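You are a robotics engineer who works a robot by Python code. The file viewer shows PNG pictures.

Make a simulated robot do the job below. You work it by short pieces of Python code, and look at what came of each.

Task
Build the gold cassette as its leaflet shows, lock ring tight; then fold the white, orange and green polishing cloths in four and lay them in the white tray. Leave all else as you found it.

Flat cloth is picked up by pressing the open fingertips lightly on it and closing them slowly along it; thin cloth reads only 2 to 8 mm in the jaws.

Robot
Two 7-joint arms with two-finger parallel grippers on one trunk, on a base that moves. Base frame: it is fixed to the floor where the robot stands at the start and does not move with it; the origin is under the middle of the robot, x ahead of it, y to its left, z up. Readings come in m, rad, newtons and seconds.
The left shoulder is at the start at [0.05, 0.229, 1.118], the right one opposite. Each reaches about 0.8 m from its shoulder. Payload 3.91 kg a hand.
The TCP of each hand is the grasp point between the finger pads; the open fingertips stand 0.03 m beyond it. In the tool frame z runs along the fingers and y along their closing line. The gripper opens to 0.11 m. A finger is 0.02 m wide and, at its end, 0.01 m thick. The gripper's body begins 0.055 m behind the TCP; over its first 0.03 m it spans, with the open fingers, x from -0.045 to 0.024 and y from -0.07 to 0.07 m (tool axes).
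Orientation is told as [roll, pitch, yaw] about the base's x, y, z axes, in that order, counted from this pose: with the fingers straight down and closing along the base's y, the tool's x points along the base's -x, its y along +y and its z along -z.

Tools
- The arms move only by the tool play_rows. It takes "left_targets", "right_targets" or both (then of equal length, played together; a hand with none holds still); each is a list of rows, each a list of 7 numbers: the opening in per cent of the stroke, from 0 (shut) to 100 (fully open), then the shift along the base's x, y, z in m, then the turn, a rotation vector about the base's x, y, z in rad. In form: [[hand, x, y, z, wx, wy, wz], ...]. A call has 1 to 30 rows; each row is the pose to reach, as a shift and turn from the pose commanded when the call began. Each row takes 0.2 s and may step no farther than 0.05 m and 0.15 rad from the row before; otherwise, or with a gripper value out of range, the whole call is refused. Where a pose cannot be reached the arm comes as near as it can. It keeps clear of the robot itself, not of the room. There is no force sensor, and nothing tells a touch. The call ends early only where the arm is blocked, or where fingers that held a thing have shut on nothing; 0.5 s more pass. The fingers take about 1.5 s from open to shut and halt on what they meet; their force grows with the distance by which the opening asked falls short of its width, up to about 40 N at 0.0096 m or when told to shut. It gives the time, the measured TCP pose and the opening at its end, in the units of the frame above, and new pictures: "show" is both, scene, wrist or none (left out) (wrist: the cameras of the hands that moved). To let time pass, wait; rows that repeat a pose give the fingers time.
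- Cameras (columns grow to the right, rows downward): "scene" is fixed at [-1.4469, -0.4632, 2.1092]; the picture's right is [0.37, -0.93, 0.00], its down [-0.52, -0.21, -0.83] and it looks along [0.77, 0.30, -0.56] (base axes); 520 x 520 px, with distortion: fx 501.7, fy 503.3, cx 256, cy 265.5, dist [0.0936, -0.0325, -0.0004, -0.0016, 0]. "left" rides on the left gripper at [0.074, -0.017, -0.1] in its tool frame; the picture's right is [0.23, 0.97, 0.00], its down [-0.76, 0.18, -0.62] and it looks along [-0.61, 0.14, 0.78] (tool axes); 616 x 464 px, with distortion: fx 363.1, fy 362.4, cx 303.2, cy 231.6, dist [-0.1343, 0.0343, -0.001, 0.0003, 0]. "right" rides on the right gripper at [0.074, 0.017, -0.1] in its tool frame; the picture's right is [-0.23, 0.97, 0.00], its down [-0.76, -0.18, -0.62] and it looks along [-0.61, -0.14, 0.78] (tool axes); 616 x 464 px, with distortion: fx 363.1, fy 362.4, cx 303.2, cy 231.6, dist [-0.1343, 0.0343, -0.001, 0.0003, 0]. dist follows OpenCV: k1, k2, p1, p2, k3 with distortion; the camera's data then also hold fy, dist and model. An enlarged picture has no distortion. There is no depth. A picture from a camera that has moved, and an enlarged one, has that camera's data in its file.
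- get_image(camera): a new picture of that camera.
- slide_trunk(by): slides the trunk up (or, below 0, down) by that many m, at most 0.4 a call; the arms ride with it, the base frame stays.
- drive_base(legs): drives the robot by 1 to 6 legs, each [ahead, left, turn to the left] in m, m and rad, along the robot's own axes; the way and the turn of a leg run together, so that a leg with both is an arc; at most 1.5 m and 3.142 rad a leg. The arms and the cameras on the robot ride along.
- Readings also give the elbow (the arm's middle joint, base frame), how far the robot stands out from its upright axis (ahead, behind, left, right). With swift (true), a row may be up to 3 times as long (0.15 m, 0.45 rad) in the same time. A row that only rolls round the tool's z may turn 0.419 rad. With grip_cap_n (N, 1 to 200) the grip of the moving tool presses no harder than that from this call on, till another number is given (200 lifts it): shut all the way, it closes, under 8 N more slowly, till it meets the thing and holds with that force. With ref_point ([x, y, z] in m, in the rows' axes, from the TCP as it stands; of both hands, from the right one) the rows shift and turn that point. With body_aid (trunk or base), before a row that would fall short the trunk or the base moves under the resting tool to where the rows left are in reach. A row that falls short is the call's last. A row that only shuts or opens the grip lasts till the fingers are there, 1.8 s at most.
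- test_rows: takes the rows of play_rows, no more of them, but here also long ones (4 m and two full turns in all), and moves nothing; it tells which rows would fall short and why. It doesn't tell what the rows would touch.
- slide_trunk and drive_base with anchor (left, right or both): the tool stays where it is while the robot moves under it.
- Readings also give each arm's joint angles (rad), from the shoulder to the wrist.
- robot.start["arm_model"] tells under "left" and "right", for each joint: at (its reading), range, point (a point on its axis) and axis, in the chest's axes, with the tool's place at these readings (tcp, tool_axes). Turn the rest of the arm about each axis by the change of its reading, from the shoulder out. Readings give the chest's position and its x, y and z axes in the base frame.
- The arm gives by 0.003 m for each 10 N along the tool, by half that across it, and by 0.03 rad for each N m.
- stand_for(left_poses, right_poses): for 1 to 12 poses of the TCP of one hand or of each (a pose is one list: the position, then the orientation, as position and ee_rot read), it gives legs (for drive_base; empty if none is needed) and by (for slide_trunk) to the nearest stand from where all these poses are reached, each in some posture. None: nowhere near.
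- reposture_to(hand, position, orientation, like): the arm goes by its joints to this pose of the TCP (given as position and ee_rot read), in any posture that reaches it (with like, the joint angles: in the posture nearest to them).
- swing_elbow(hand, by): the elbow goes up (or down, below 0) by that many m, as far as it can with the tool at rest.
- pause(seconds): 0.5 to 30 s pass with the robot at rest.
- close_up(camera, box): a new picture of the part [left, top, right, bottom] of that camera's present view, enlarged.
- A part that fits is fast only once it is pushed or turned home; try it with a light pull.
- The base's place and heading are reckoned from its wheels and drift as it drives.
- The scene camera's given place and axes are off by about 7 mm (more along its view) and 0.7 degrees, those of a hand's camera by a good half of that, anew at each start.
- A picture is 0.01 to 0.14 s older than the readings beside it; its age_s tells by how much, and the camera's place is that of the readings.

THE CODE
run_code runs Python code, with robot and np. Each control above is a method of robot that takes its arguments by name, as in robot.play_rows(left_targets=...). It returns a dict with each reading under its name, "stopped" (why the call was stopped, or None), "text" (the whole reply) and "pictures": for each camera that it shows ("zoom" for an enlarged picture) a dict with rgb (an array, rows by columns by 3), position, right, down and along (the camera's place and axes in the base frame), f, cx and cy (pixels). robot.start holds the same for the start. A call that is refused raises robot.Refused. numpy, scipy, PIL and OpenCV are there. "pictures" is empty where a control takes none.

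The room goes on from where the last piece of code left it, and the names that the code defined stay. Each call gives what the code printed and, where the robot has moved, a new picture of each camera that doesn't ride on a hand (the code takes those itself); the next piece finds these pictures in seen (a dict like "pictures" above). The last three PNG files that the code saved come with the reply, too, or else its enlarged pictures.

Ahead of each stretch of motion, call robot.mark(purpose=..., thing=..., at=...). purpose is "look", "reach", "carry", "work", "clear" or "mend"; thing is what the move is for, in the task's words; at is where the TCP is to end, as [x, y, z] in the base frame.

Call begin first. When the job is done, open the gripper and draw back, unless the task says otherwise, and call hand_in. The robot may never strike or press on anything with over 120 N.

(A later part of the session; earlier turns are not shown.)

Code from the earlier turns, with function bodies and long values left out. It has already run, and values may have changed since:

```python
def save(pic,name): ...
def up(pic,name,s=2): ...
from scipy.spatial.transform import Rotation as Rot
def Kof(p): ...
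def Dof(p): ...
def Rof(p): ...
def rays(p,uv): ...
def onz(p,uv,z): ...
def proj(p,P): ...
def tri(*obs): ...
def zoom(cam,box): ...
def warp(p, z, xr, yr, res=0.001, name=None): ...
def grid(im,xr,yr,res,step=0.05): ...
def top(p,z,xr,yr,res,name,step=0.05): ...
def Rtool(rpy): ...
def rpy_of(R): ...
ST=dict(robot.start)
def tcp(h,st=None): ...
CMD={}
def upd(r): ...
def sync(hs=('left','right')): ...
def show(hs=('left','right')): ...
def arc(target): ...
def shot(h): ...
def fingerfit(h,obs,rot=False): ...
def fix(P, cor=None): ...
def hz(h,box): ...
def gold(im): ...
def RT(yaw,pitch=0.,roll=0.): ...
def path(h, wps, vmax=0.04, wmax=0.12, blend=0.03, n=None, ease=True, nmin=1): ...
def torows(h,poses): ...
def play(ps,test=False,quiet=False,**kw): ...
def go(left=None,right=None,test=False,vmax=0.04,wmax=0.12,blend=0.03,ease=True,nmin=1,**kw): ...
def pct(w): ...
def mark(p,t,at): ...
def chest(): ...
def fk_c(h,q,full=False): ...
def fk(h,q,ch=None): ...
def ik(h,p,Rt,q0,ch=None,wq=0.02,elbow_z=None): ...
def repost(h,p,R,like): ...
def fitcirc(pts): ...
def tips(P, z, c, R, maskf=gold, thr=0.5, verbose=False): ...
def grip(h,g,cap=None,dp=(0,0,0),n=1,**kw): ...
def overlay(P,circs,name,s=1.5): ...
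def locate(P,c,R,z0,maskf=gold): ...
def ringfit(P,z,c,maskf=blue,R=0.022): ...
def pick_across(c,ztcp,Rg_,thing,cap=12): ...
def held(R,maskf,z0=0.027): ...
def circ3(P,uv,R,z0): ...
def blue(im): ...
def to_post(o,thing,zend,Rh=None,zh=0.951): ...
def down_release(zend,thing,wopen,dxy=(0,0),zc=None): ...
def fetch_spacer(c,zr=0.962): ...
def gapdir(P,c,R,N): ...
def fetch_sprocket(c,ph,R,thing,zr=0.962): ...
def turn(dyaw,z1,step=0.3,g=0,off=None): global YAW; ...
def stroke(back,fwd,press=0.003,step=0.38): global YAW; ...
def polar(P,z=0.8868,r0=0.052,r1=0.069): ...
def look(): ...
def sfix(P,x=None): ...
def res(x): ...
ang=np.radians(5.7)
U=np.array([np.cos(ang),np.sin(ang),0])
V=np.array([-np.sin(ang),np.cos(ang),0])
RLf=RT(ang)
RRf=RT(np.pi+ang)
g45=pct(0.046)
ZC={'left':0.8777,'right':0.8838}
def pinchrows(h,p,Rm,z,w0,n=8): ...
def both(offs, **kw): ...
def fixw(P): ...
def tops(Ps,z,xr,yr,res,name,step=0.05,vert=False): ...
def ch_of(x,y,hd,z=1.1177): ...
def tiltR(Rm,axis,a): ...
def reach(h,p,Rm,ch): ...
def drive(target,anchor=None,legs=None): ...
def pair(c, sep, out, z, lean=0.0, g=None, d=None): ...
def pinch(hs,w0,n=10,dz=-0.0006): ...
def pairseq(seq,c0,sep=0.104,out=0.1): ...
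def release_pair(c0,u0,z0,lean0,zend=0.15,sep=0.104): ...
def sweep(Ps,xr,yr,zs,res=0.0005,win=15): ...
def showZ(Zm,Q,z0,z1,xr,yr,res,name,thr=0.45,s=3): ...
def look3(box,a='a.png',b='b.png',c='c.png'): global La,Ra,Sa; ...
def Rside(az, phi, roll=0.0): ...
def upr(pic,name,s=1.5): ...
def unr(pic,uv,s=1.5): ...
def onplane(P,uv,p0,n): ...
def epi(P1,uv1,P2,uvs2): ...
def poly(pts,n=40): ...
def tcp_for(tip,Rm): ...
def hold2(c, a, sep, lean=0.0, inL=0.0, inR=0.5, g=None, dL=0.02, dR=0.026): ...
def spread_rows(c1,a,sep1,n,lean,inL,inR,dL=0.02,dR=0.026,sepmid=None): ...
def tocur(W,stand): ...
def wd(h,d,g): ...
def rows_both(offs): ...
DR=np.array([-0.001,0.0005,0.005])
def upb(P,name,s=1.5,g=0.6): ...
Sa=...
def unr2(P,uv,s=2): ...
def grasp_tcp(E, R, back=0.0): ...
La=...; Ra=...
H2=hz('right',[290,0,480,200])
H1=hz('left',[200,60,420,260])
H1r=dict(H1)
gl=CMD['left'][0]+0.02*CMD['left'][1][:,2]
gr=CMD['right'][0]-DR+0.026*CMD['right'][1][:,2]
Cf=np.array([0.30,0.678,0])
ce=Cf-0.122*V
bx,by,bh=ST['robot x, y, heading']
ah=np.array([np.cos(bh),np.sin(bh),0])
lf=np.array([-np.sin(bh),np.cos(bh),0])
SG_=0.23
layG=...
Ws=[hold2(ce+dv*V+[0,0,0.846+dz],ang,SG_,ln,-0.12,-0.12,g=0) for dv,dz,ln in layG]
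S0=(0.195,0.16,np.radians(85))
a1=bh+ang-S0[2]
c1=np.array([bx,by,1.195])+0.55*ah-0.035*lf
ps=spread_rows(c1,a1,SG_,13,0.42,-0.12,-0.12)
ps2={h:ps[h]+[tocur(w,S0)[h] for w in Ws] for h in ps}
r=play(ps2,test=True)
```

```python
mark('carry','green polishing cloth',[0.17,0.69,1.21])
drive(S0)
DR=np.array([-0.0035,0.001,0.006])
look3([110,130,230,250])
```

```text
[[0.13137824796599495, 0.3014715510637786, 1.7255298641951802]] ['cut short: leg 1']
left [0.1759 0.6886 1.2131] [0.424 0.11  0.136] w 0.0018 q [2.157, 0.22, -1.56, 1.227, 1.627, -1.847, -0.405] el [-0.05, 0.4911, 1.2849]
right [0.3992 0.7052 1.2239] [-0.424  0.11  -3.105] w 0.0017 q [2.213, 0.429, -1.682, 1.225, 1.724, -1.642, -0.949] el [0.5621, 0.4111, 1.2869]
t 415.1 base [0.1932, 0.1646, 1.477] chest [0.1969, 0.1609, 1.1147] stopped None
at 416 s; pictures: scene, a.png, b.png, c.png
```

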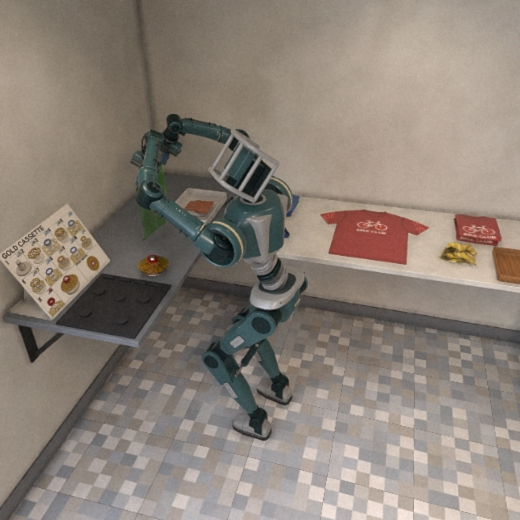

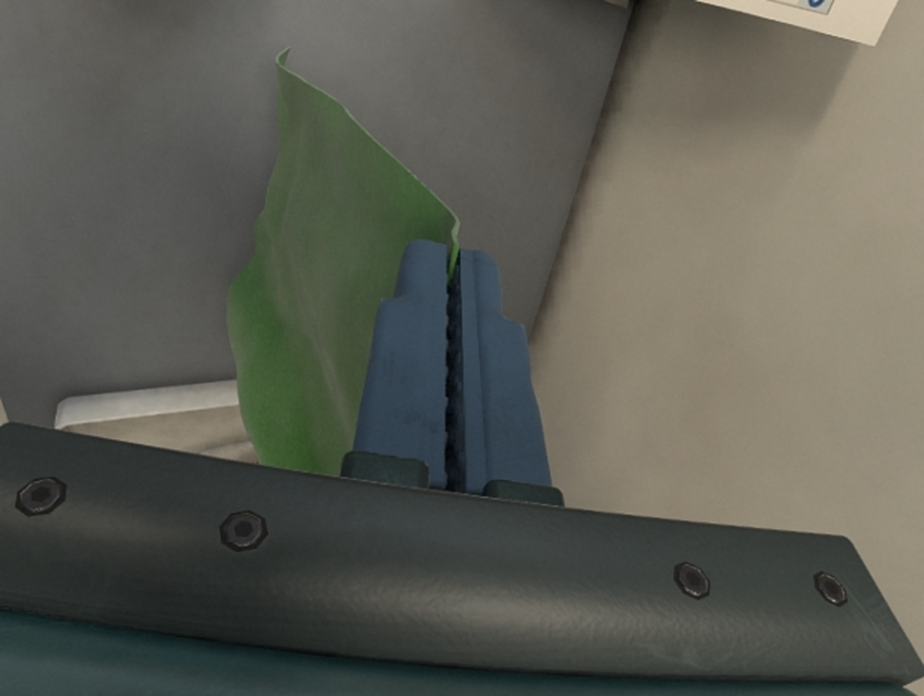

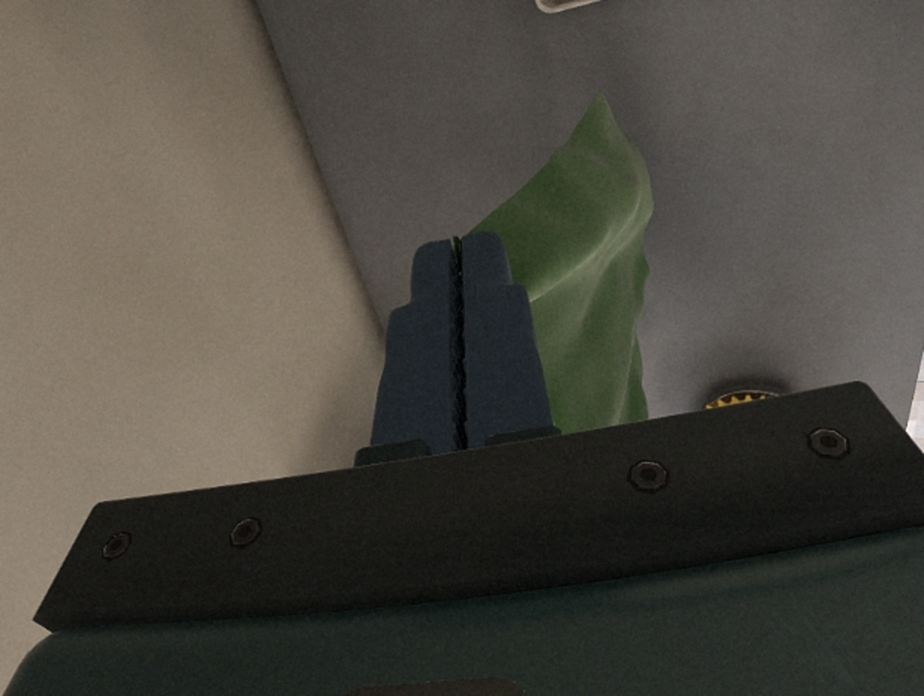

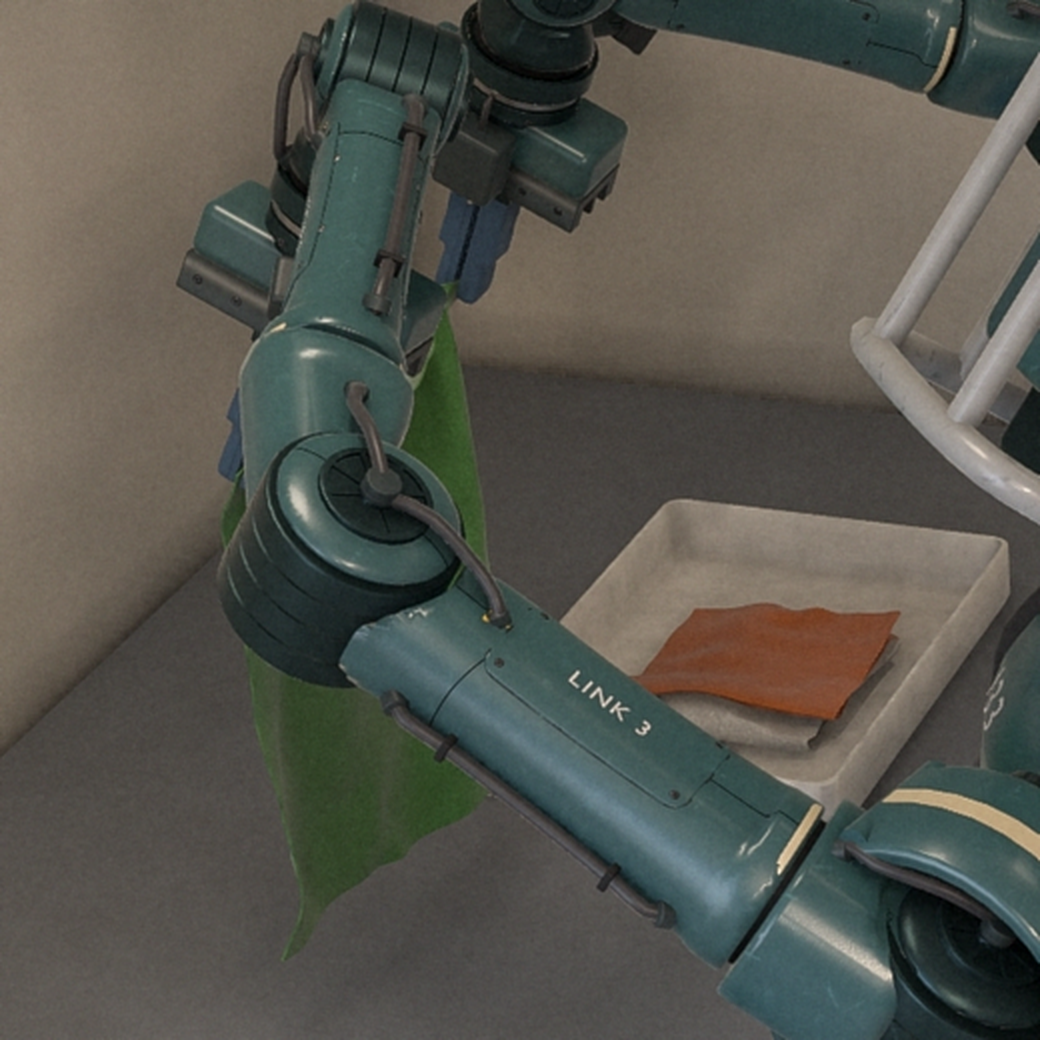

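```python
print(ST['text']); print(ST.get('cut short'))
X,e=tri((fixw(La),np.array([290,47])/1.5),(sfix(Sa),np.array([283,960])/2));print(X,e)
gl=CMD['left'][0]+0.02*CMD['left'][1][:,2];gr=CMD['right'][0]-DR+0.026*CMD['right'][1][:,2];print(gl,gr,np.linalg.norm(gl-gr),np.linalg.norm(X-gl))
print('cassette',onz(sfix(zoom('scene',[130,245,175,290])),[260,200],0.917))
```

```text
clock: 415.1
left_position: [0.1759, 0.6886, 1.2131]
left_ee_rot: [0.424, 0.11, 0.136]
left_width: 0.0018
left_joint angles: [2.157, 0.22, -1.56, 1.227, 1.627, -1.847, -0.405]
left_elbow: [-0.05, 0.4911, 1.2849]
right_position: [0.3992, 0.7052, 1.2239]
right_ee_rot: [-0.424, 0.11, -3.105]
right_width: 0.0017
right_joint angles: [2.213, 0.429, -1.682, 1.225, 1.724, -1.642, -0.949]
right_elbow: [0.5621, 0.4111, 1.2869]
trunk travel left (down, up): [-0.335, 0.168]
robot x, y, heading: [0.1932, 0.1646, 1.477]
stands out: [0.59, 0.3, 0.34, 0.41]
chest position: [0.1969, 0.1609, 1.1147]
chest axes: [[0.0948, 0.9955, -0.0001], [-0.9955, 0.0948, 0.0003], [0.0003, 0.0, 1.0]]
cut short: leg 1
leg 1
[0.145  0.6989 0.932 ] [0.0042 0.0042]
[0.1728 0.6965 1.195 ] [0.4049 0.715  1.1943] 0.23284394979163828 0.2644911174158011
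cassette [0.0345 0.5808 0.917 ]
at 417 s; pictures: 621_zoom.png
```

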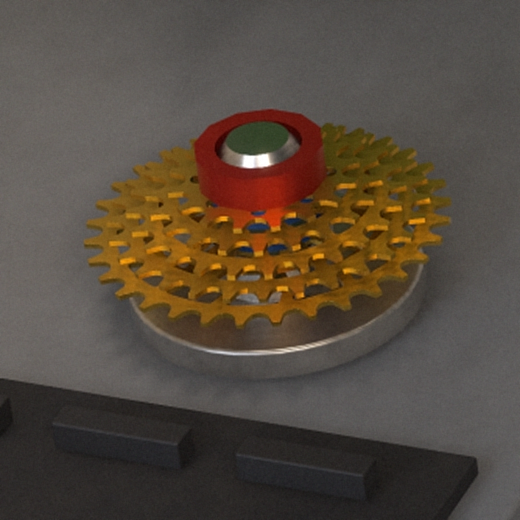

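```python
SG_=0.239
layG=[(0.29,0.283,0.5),(0.28,0.26,0.5),(0.235,0.24,0.5),(0.18,0.195,0.5),(0.12,0.135,0.5),(0.06,0.075,0.52),(0.0,0.022,0.55)]
Ws=[hold2(ce+dv*V+[0,0,0.846+dz],ang,SG_,ln,-0.12,-0.12,g=0) for dv,dz,ln in layG]
Lw=[w['left'] for w in Ws];Rw=[w['right'] for w in Ws]
r=go(Lw,Rw,test=True,vmax=0.025,blend=0.01)
if 'every row' in r['text']:
    mark('carry','green polishing cloth',Lw[-1][0])
    go(Lw,Rw,vmax=0.024,blend=0.01)
    look3([120,190,220,290])
```

```text
every row is in reach
NOTE ["left joints allow a turn about the tool's z of: [3.84, -2.618]", "right joints allow a turn about the tool's z of: [4.538, -3.142]"]
left [0.1956 0.5344 0.8847] err mm [-1.0211 -0.2451 -0.2279] rot err [-0.0003  0.0007 -0.0004] w 0.0018 q [1.759, 0.159, -1.967, 2.114, 1.155, -1.576, 0.66] t 422.8
right [0.4254 0.5555 0.896 ] err mm [-0.3691 -0.2374 -0.0062] rot err [ 0.0018 -0.0007 -0.0018] w 0.0017 q [1.794, 0.923, -2.053, 2.349, 0.857, -1.244, -0.126] t 422.8
at 423 s; pictures: scene, a.png, b.png, c.png
```

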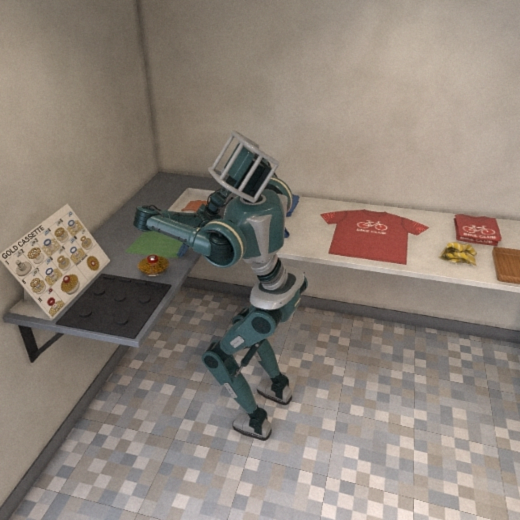

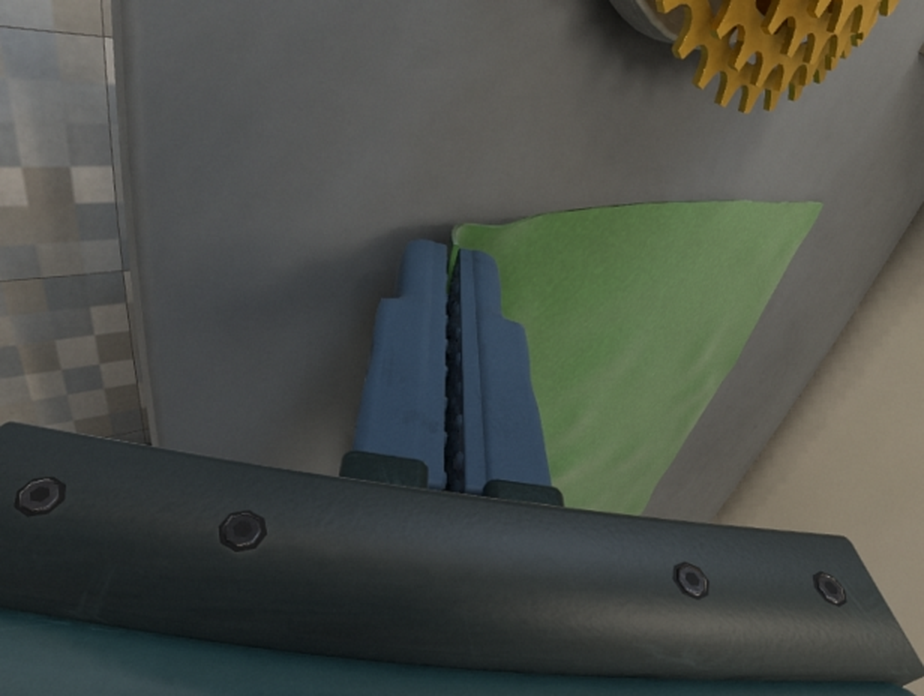

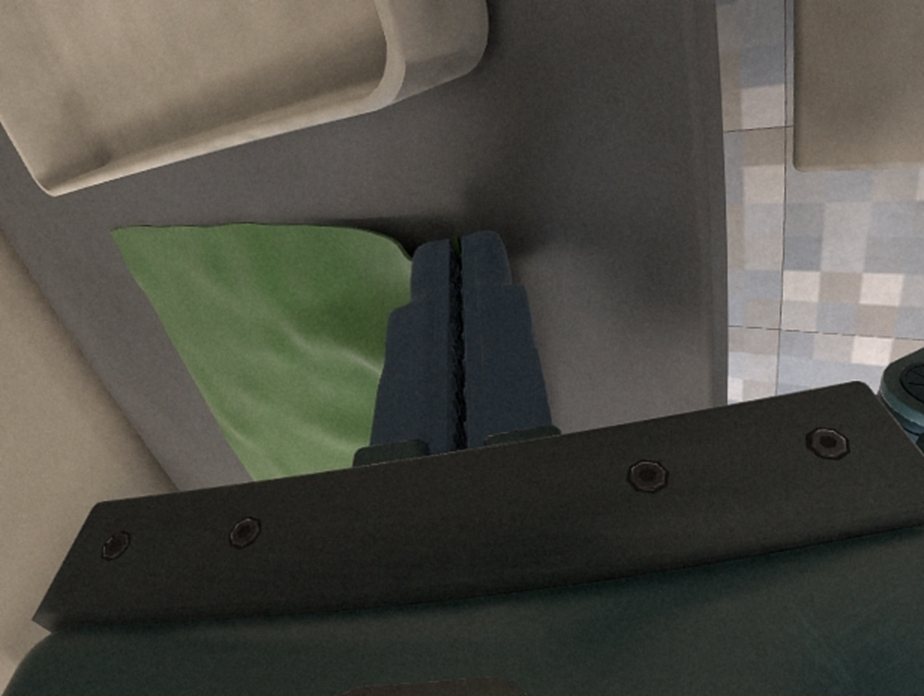

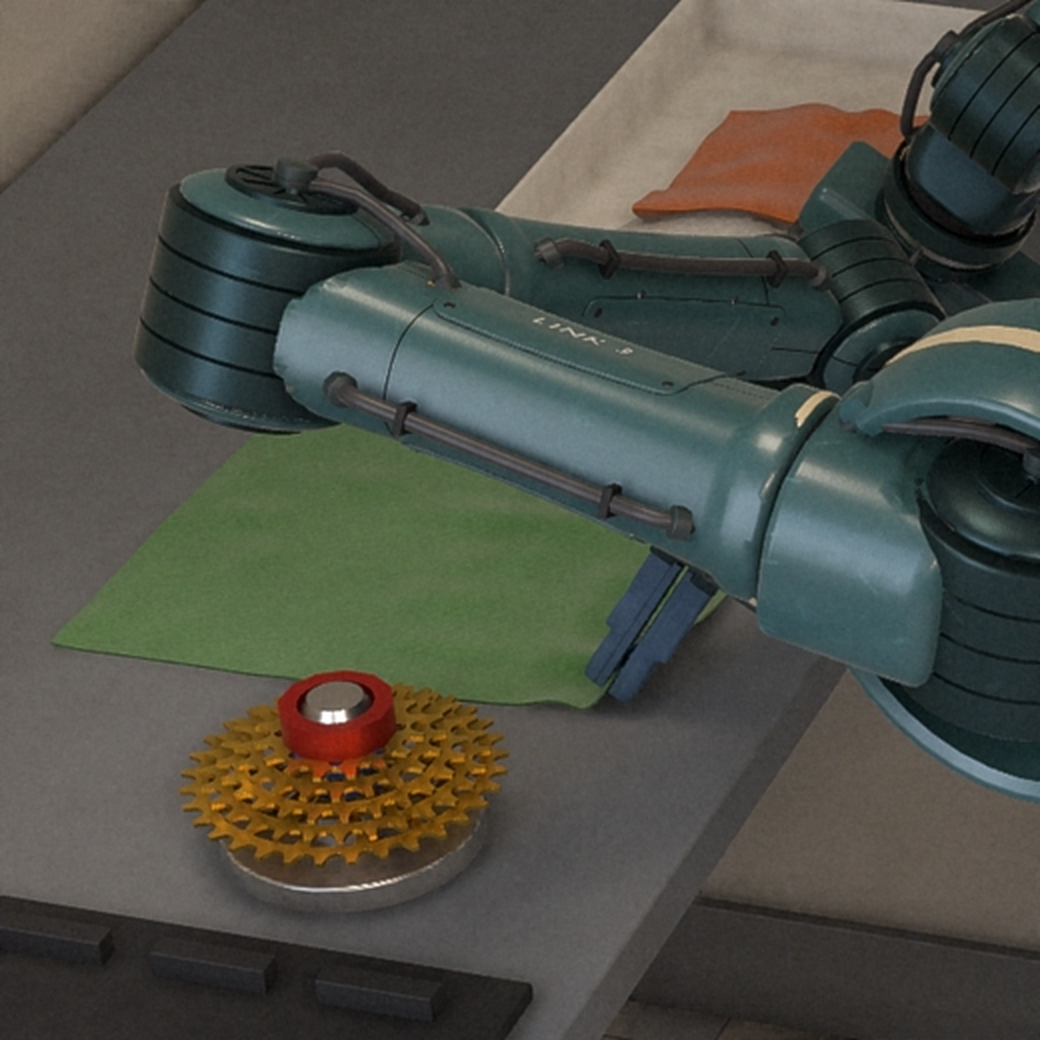

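```python
ps={'left':[],'right':[]}
for dv,dz,ln,w in [(-0.003,0.0225,0.55,0.012),(-0.011,0.024,0.5,0.022),(-0.022,0.024,0.42,0.026),(-0.034,0.024,0.35,0.028),(-0.042,0.03,0.3,0.03),(-0.042,0.05,0.25,0.036)]:
    W=hold2(ce+dv*V+[0,0,0.846+dz],ang,SG_,ln,-0.12,-0.12,g=pct(w))
    for h in ps: ps[h].append(W[h])
r=play(ps,test=True)
if 'every row' in r['text']:
    mark('clear','green polishing cloth',ps['left'][-1][0])
    play(ps,quiet=True)
    hl=Cf-0.115*U+[0,0,ZC['left']+0.14];hr=Cf+0.115*U+[0,0,ZC['right']+0.14]
    mark('reach','green polishing cloth',hl)
    go([(CMD['left'][0]+[0,0.03,0.05],None,g45),(hl,RLf,g45)],[(CMD['right'][0]+[0,0.03,0.05],None,g45),(hr,RRf,g45)])
    look3([120,190,220,290])
    tops([La,Ra],0.848,(0.1,0.52),(0.47,0.87),0.0005,'c.png',0.02)
```

```text
every row is in reach
NOTE ["left joints allow a turn about the tool's z of: [3.491, -2.618]", "right joints allow a turn about the tool's z of: [3.316, -2.618]"]
NOTE ["left joints allow a turn about the tool's z of: [2.618, -3.316]", "right joints allow a turn about the tool's z of: [4.189, -1.92]"]
left [0.185  0.6658 1.0179] err mm [-0.5686 -0.7782  0.2   ] rot err [ 0.      0.     -0.0035] w 0.0449 q [1.796, 0.337, -1.602, 1.407, 1.773, -1.648, -0.305] t 426.4
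right [0.414  0.6898 1.0232] err mm [-0.4314  0.3782 -0.6   ] rot err [-0.0042  0.0016 -0.0009] w 0.0455 q [1.911, 0.496, -1.813, 1.292, 1.88, -1.583, -1.005] t 426.4
at 426 s; pictures: scene, a.png, b.png, c.png
```

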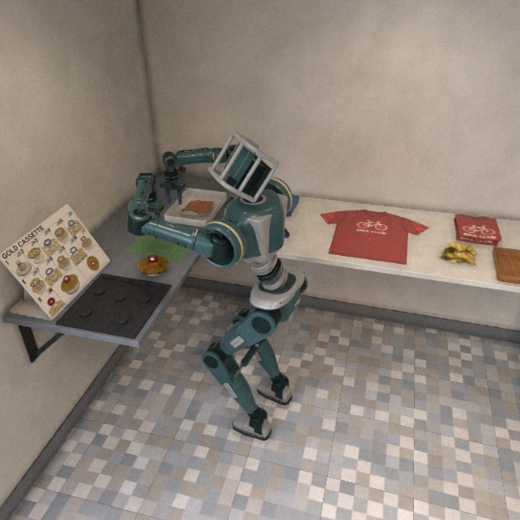

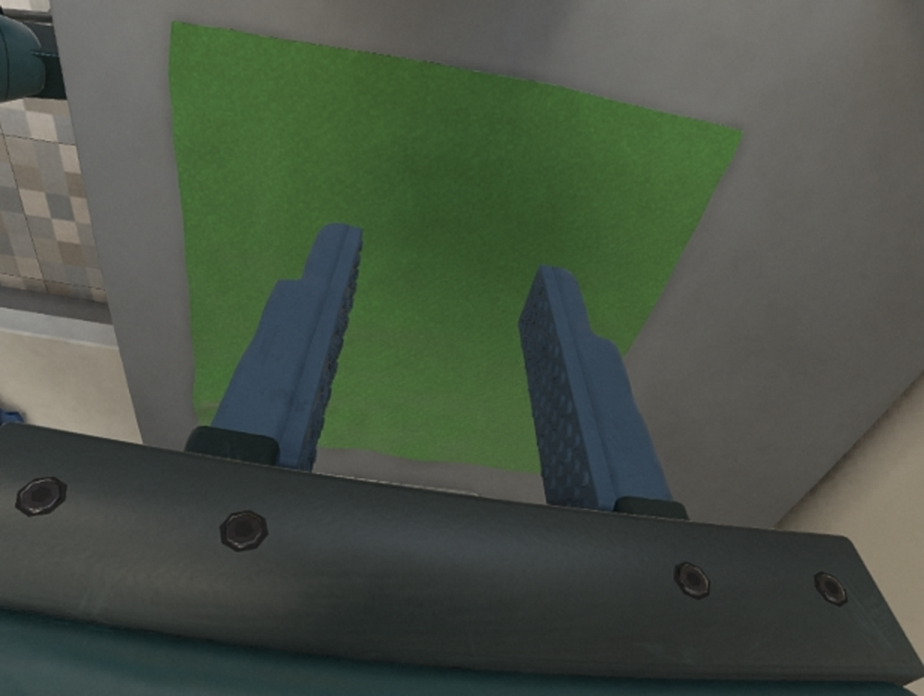

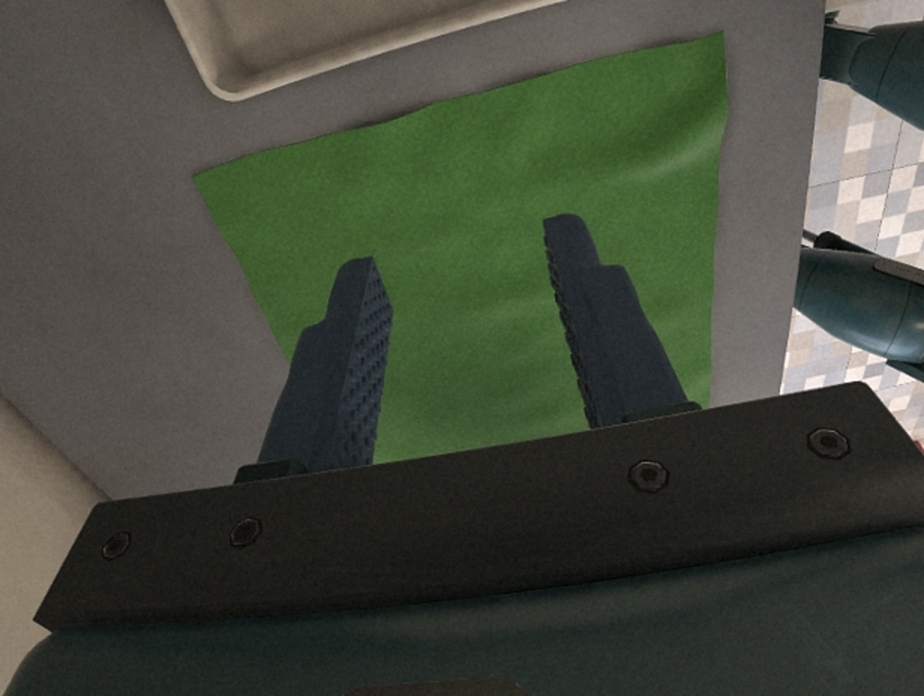

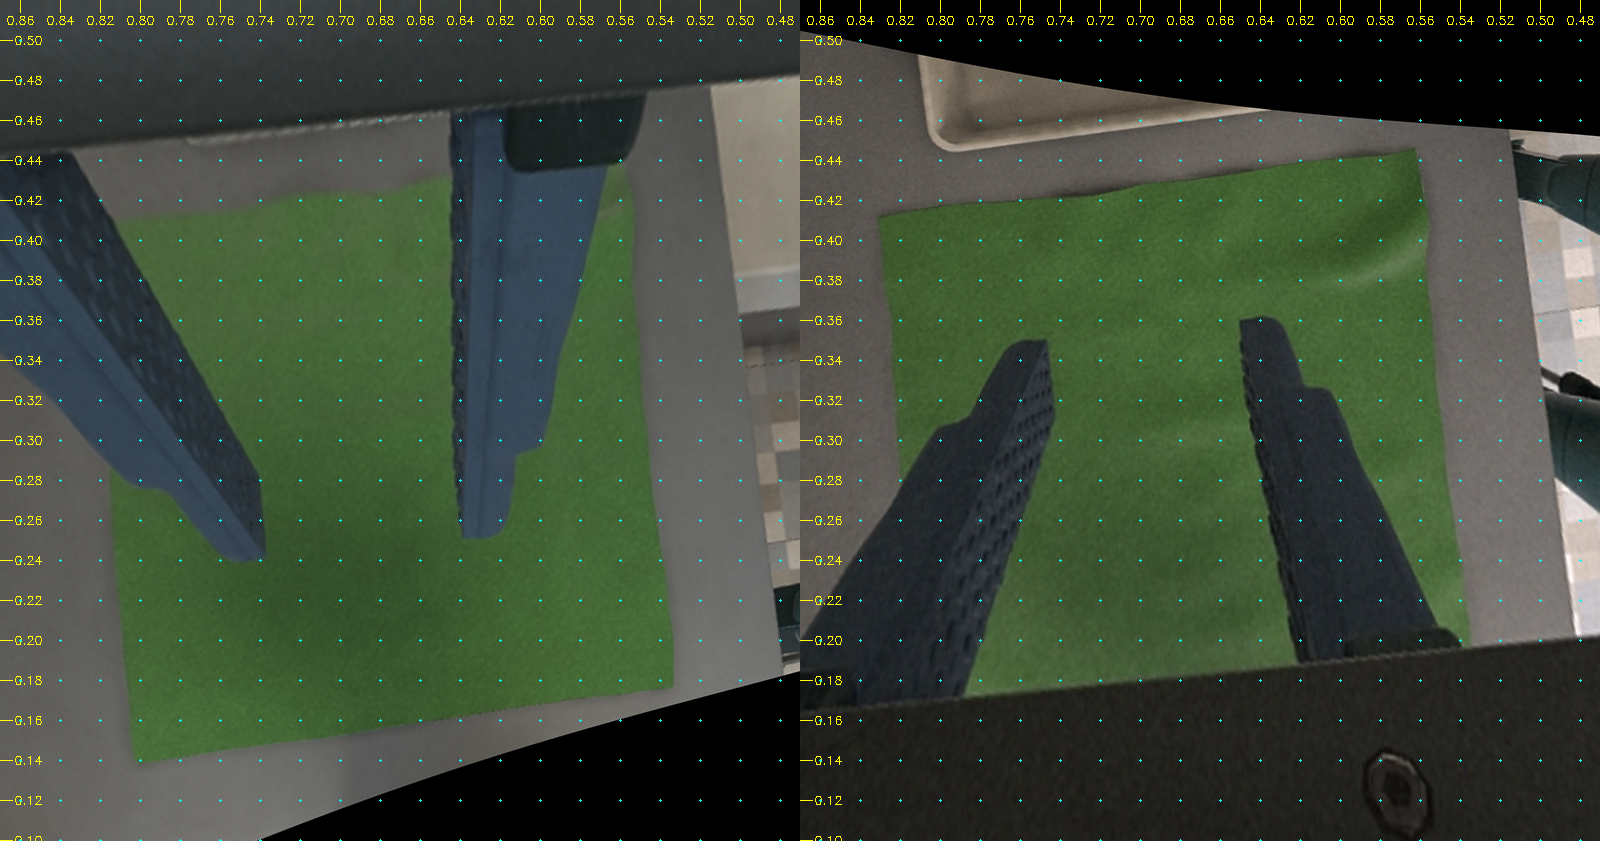

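```python
bl=np.array([0.1795,0.671,0]);br=np.array([0.407,0.6943,0])+DR*[1,1,0]
mark('reach','green polishing cloth',bl+[0,0,ZC['left']])
both([(0,0.03,0,g45),(0,0.005,0,g45),(0,-0.0013,0,g45)],vmax=0.028,blend=0.003)
el=[tcp(h)[0][2]-CMD[h][0][2] for h in ('left','right')];print(el)
La=shot('left');Ra=shot('right');up(La,'a.png',1);up(Ra,'b.png',1)
```

```text
NOTE ["left joints allow a turn about the tool's z of: [2.618, -3.316]", "right joints allow a turn about the tool's z of: [4.189, -1.92]"]
left [0.1786 0.6702 0.8776] err mm [-0.9 -0.8  1.2] rot err [ 0.003   0.0003 -0.0035] w 0.0449 q [1.578, 0.353, -1.735, 1.435, 1.595, -1.41, -0.302] t 428.2
right [0.403  0.6953 0.8845] err mm [-0.5  0.   2. ] rot err [ 0.002   0.0002 -0.0019] w 0.0455 q [1.688, 0.466, -1.904, 1.306, 1.749, -1.328, -0.962] t 428.2
[np.float64(0.0011999999999999789), np.float64(0.0019999999999998908)]
at 428 s; pictures: scene, a.png, b.png
```

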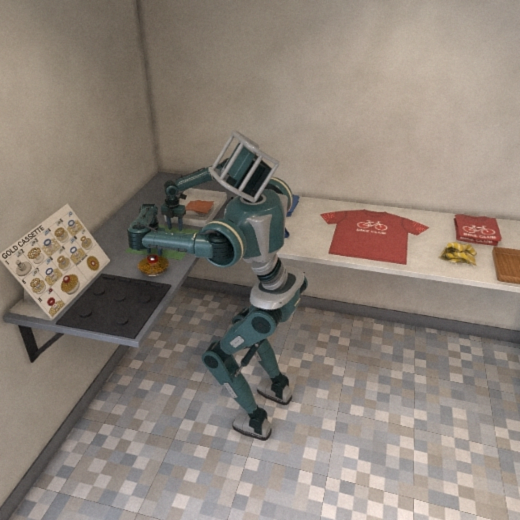

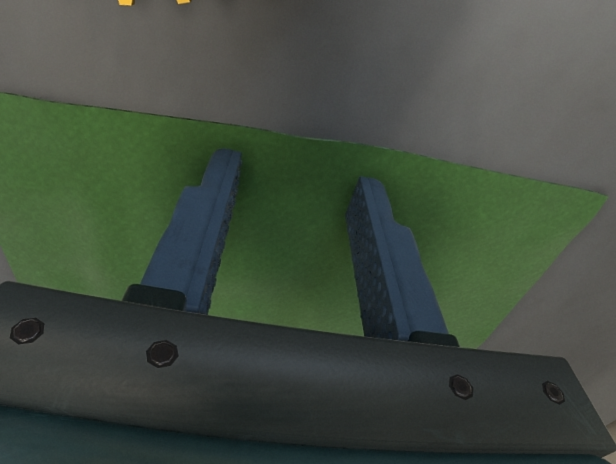

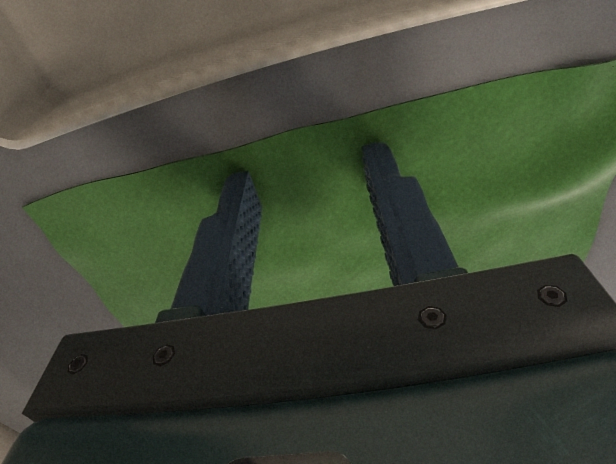

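```python
upw=[(0.0,0.035,0,0),(0.04,0.11,0.08,0),(0.112,0.146,0.18,0)]
lay1=[(0.110,0.125,0.18),(0.07,0.114,0.19),(0.025,0.092,0.21),(-0.025,0.048,0.24),(-0.067,0.009,0.27)]
r=both(upw+lay1,test=True,blend=0)
if 'every row' in r['text']:
    mark('work','green polishing cloth',bl+0.112*V+[0,0,ZC['left']+0.146])
    play({h:[(CMD[h][0]+[0,0,-0.0002],CMD[h][1],pct(w)) for w in (0.023,0.0)] for h in ('left','right')})
    if min(ST['left_width'],ST['right_width'])>0.0018:
        both(upw,vmax=0.03)
        Z=hz('left',[200,20,400,200]);upb(Z,'a.png',1.5)
        Z2=hz('right',[200,20,400,200]);upb(Z2,'b.png',1.5)
        Sa=zoom('scene',[110,190,190,270]);up(Sa,'c.png',2)
```

```text
every row is in reach
NOTE ["left joints allow a turn about the tool's z of: [2.618, -3.316]", "right joints allow a turn about the tool's z of: [4.189, -1.92]"]
left [0.1784 0.6706 0.8776] err mm [-1.1 -0.4  1.4] rot err [ 0.0012 -0.0019  0.0015] w 0.0029 q [1.576, 0.353, -1.731, 1.431, 1.597, -1.412, -0.298] t 434.1
right [0.4028 0.6949 0.8844] err mm [-0.7 -0.4  2.1] rot err [0.0058 0.0026 0.0001] w 0.0023 q [1.686, 0.469, -1.902, 1.312, 1.745, -1.326, -0.96] t 434.1
NOTE ["left joints allow a turn about the tool's z of: [2.269, -3.665]", "right joints allow a turn about the tool's z of: [4.363, -1.571]"]
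left [0.1677 0.7824 1.0236] err mm [-0.6762 -0.0462 -0.1   ] rot err [-0.002  -0.0002  0.0005] w 0.0029 q [1.78, 0.195, -1.635, 0.944, 1.606, -1.569, -0.632] t 436.3
right [0.3912 0.8071 1.0302] err mm [-1.1762  0.3538  0.4   ] rot err [-0.0042  0.0016  0.0021] w 0.0023 q [1.803, 0.138, -1.761, 0.599, 1.785, -1.501, -1.314] t 436.3
at 437 s; pictures: scene, a.png, b.png, c.png
```

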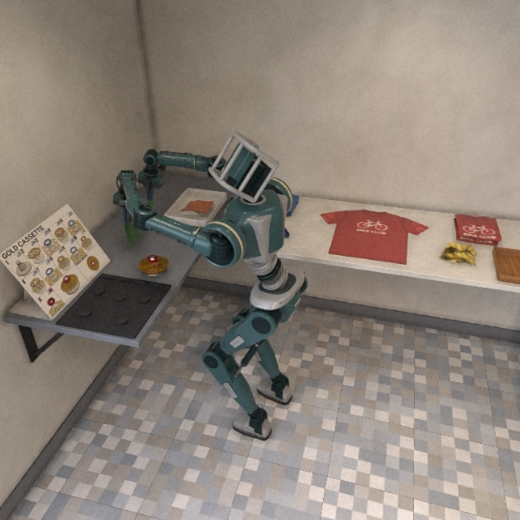

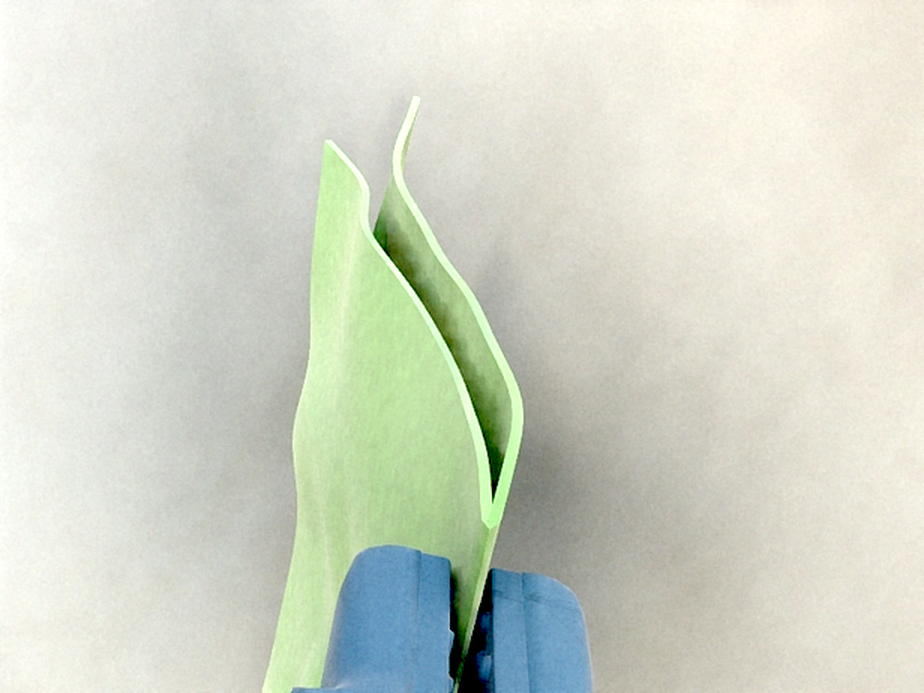

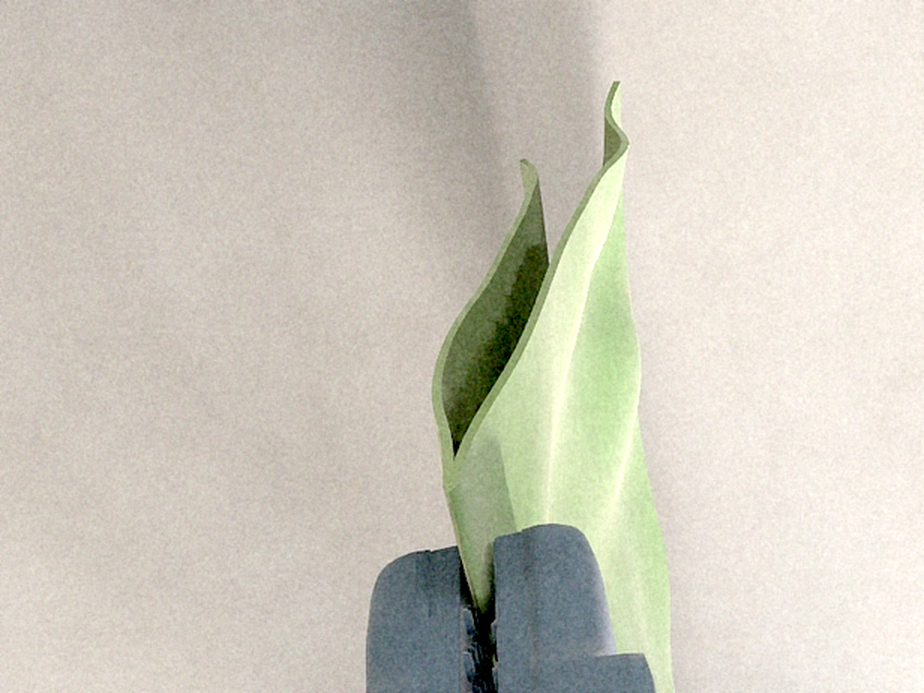

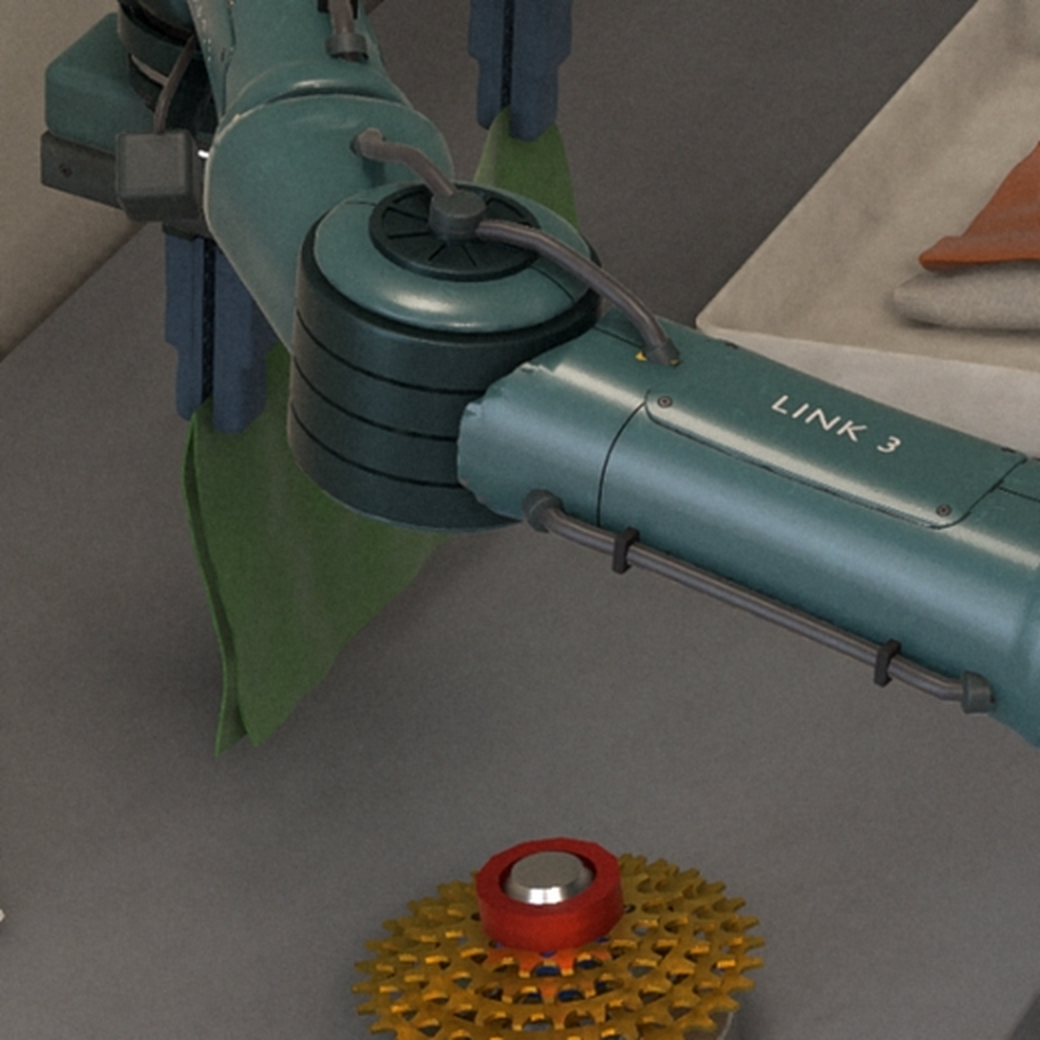

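```python
mark('work','green polishing cloth',bl-0.067*V+[0,0,ZC['left']+0.009])
both(lay1,vmax=0.018,blend=0.005)
La=shot('left');Ra=shot('right')
Z=hz('left',[290,100,550,300]);upb(Z,'a.png',1.5,g=0.8)
Z3=hz('right',[70,120,320,320]);upb(Z3,'b.png',1.5,g=0.8)
```

```text
NOTE ["left joints allow a turn about the tool's z of: [3.142, -3.142]", "right joints allow a turn about the tool's z of: [3.665, -2.443]"]
left [0.1855 0.6044 0.8864] err mm [-0.6544  0.0687 -0.3   ] rot err [-0.0005  0.005   0.0015] w 0.0029 q [1.658, 0.398, -1.813, 1.883, 1.311, -1.386, 0.154] t 440.7
right [0.4103 0.6286 0.893 ] err mm [ 0.1456 -0.0313  0.2   ] rot err [-0.0004  0.004  -0.0019] w 0.0022 q [1.805, 0.742, -1.991, 1.885, 1.424, -1.11, -0.583] t 440.7
at 441 s; pictures: scene, a.png, b.png
```

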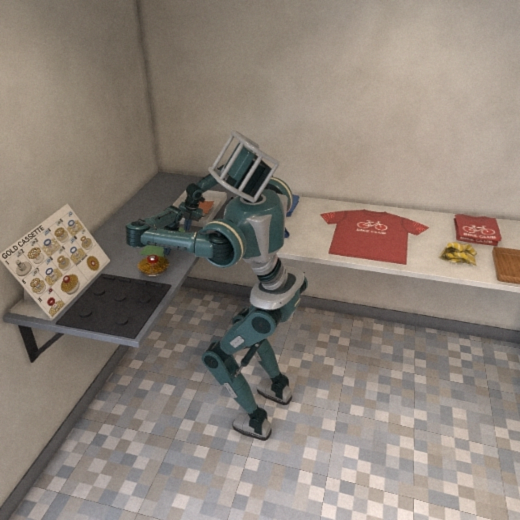

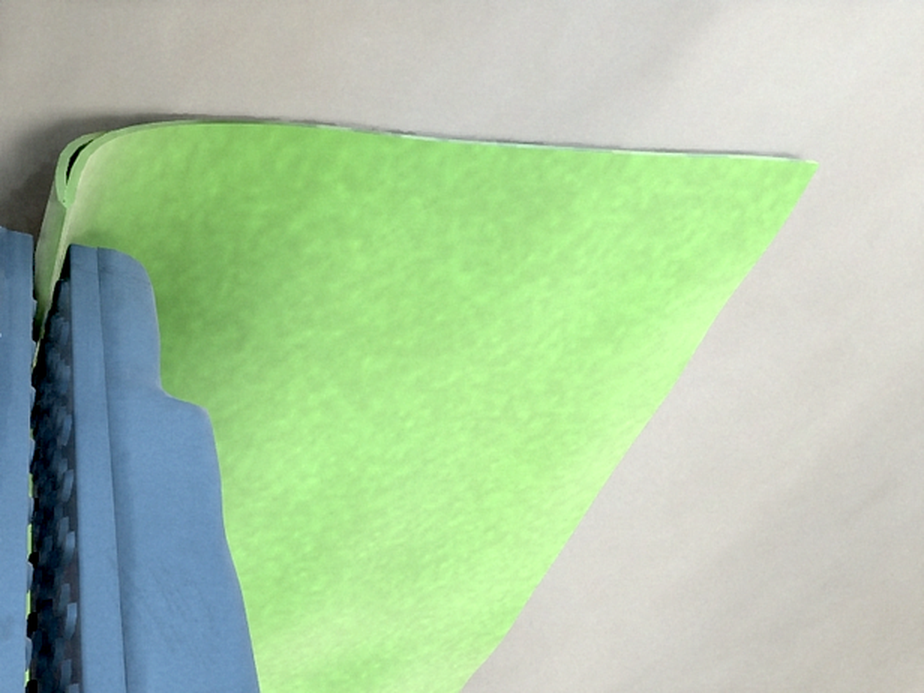

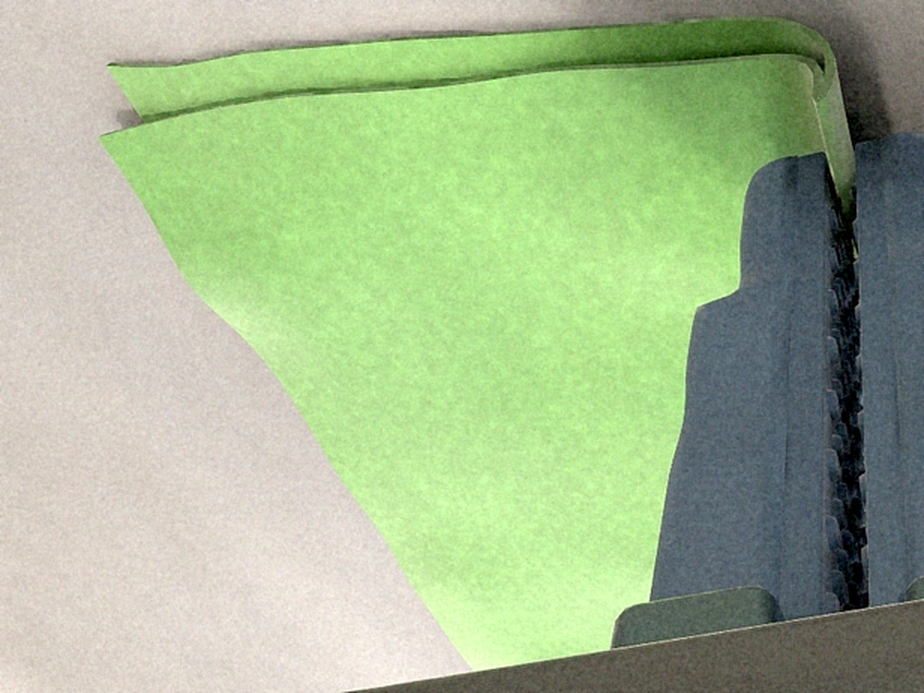

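```python
e0=-0.067
rel=[(e0-0.002,0.0095,0.27,pct(0.012)),(e0-0.008,0.010,0.26,pct(0.024)),(e0-0.017,0.011,0.24,pct(0.03)),(e0-0.027,0.012,0.21,pct(0.032)),(e0-0.033,0.02,0.18,pct(0.036)),(e0-0.03,0.045,0.12,g45)]
C2=np.array([0.294,0.681,0])
Wh=pair(C2+0.005*U-0.008*V,0.115,0.1,0.12,g=g45)
ps=rows_both(rel)
midL=(np.array([0.215,0.66,0.99]),RT(ang-0.6),g45);midR=(np.array([0.385,0.61,0.99]),RT(np.pi+ang-0.6),g45)
ps2={'left':ps['left']+[midL,Wh['left']],'right':ps['right']+[midR,Wh['right']]}
r=play(ps2,test=True)
if 'every row' in r['text']:
    mark('clear','green polishing cloth',ps['left'][-1][0])
    play(ps,quiet=True)
    mark('reach','green polishing cloth',Wh['left'][0])
    go([midL,Wh['left']],[midR,Wh['right']],wmax=0.135)
    La=shot('left');Ra=shot('right')
    tops([La,Ra],0.85,(0.12,0.48),(0.55,0.82),0.0004,'c.png',0.02)
```

```text
every row is in reach
NOTE ["left joints allow a turn about the tool's z of: [2.967, -2.793]", "right joints allow a turn about the tool's z of: [3.665, -2.269]"]
NOTE ["left joints allow a turn about the tool's z of: [0.0, 0.0]", "right joints allow a turn about the tool's z of: [2.269, -4.014]"]
left [0.2929 0.7313 0.9983] err mm [-0.8615 -2.432   0.7499] rot err [0.0038 0.0024 0.0021] w 0.0455 q [1.745, -0.405, -2.267, 0.127, 2.409, -1.717, -2.435] t 446.8
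right [0.3018 0.6143 1.0048] err mm [-0.4782 -0.0403  1.1499] rot err [ 0.001   0.0001 -0.0033] w 0.046 q [2.053, 0.398, -1.932, 1.702, 1.909, -1.316, 1.009] t 446.8
at 447 s; pictures: scene, c.png
```

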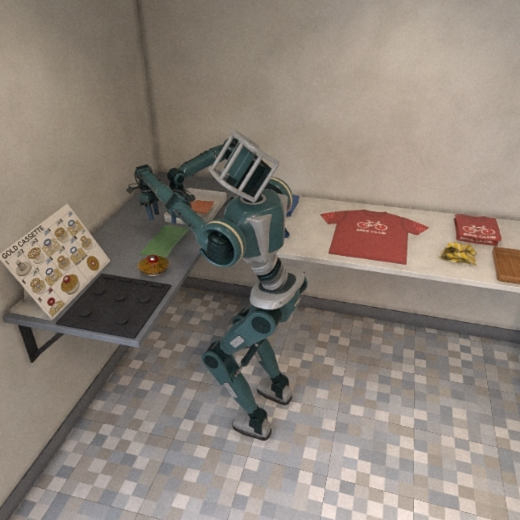

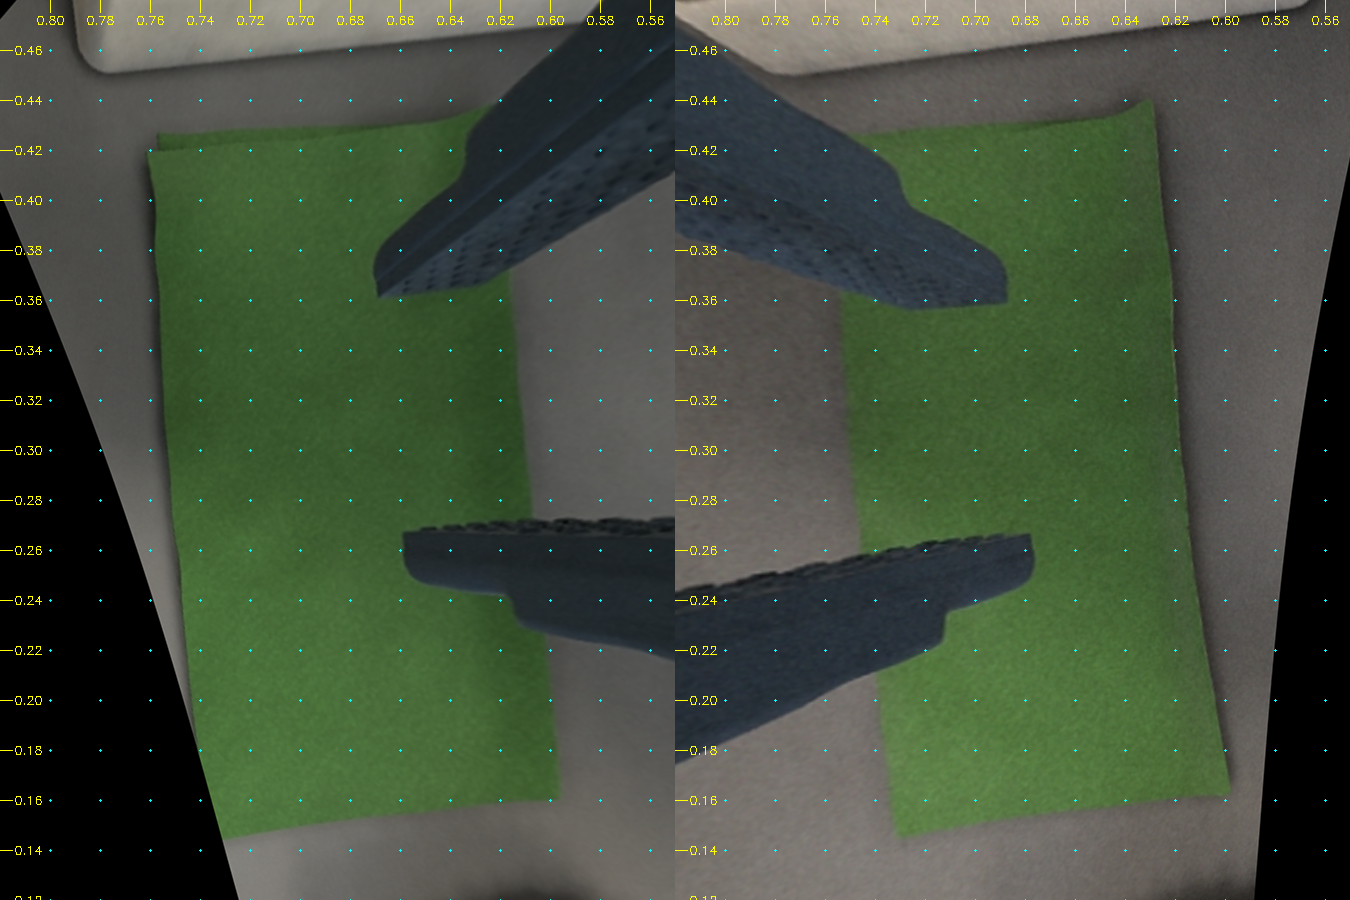

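```python
sync()
S2=(0.246,0.28,np.radians(45))
mark('reach','green polishing cloth',Wh['left'][0])
r=drive(S2,anchor='both')
DR=np.array([-0.001,0.0005,0.005])
look3([120,190,220,290])
tops([La,Ra],0.851,(0.12,0.48),(0.55,0.82),0.0004,'c.png',0.02)
```

```text
[[0.12941437170128622, 0.0012225883188840187, -0.6916018366025518]] ['cut short: leg 1']
left [0.2922 0.732  0.9972] [-0.002 -0.096 -1.469] w 0.0455 q [1.749, -0.389, -2.194, 0.159, 2.337, -1.705, -2.423] el [0.132, 0.497, 1.1549]
right [0.3017 0.6144 1.0038] [ 0.    -0.099  1.668] w 0.046 q [2.049, 0.396, -1.934, 1.702, 1.908, -1.312, 1.009] el [0.5557, 0.442, 1.246]
t 447.2 base [0.1931, 0.1647, 1.477] chest [0.1963, 0.1609, 1.1167] stopped None
at 447 s; pictures: scene, a.png, b.png, c.png
```

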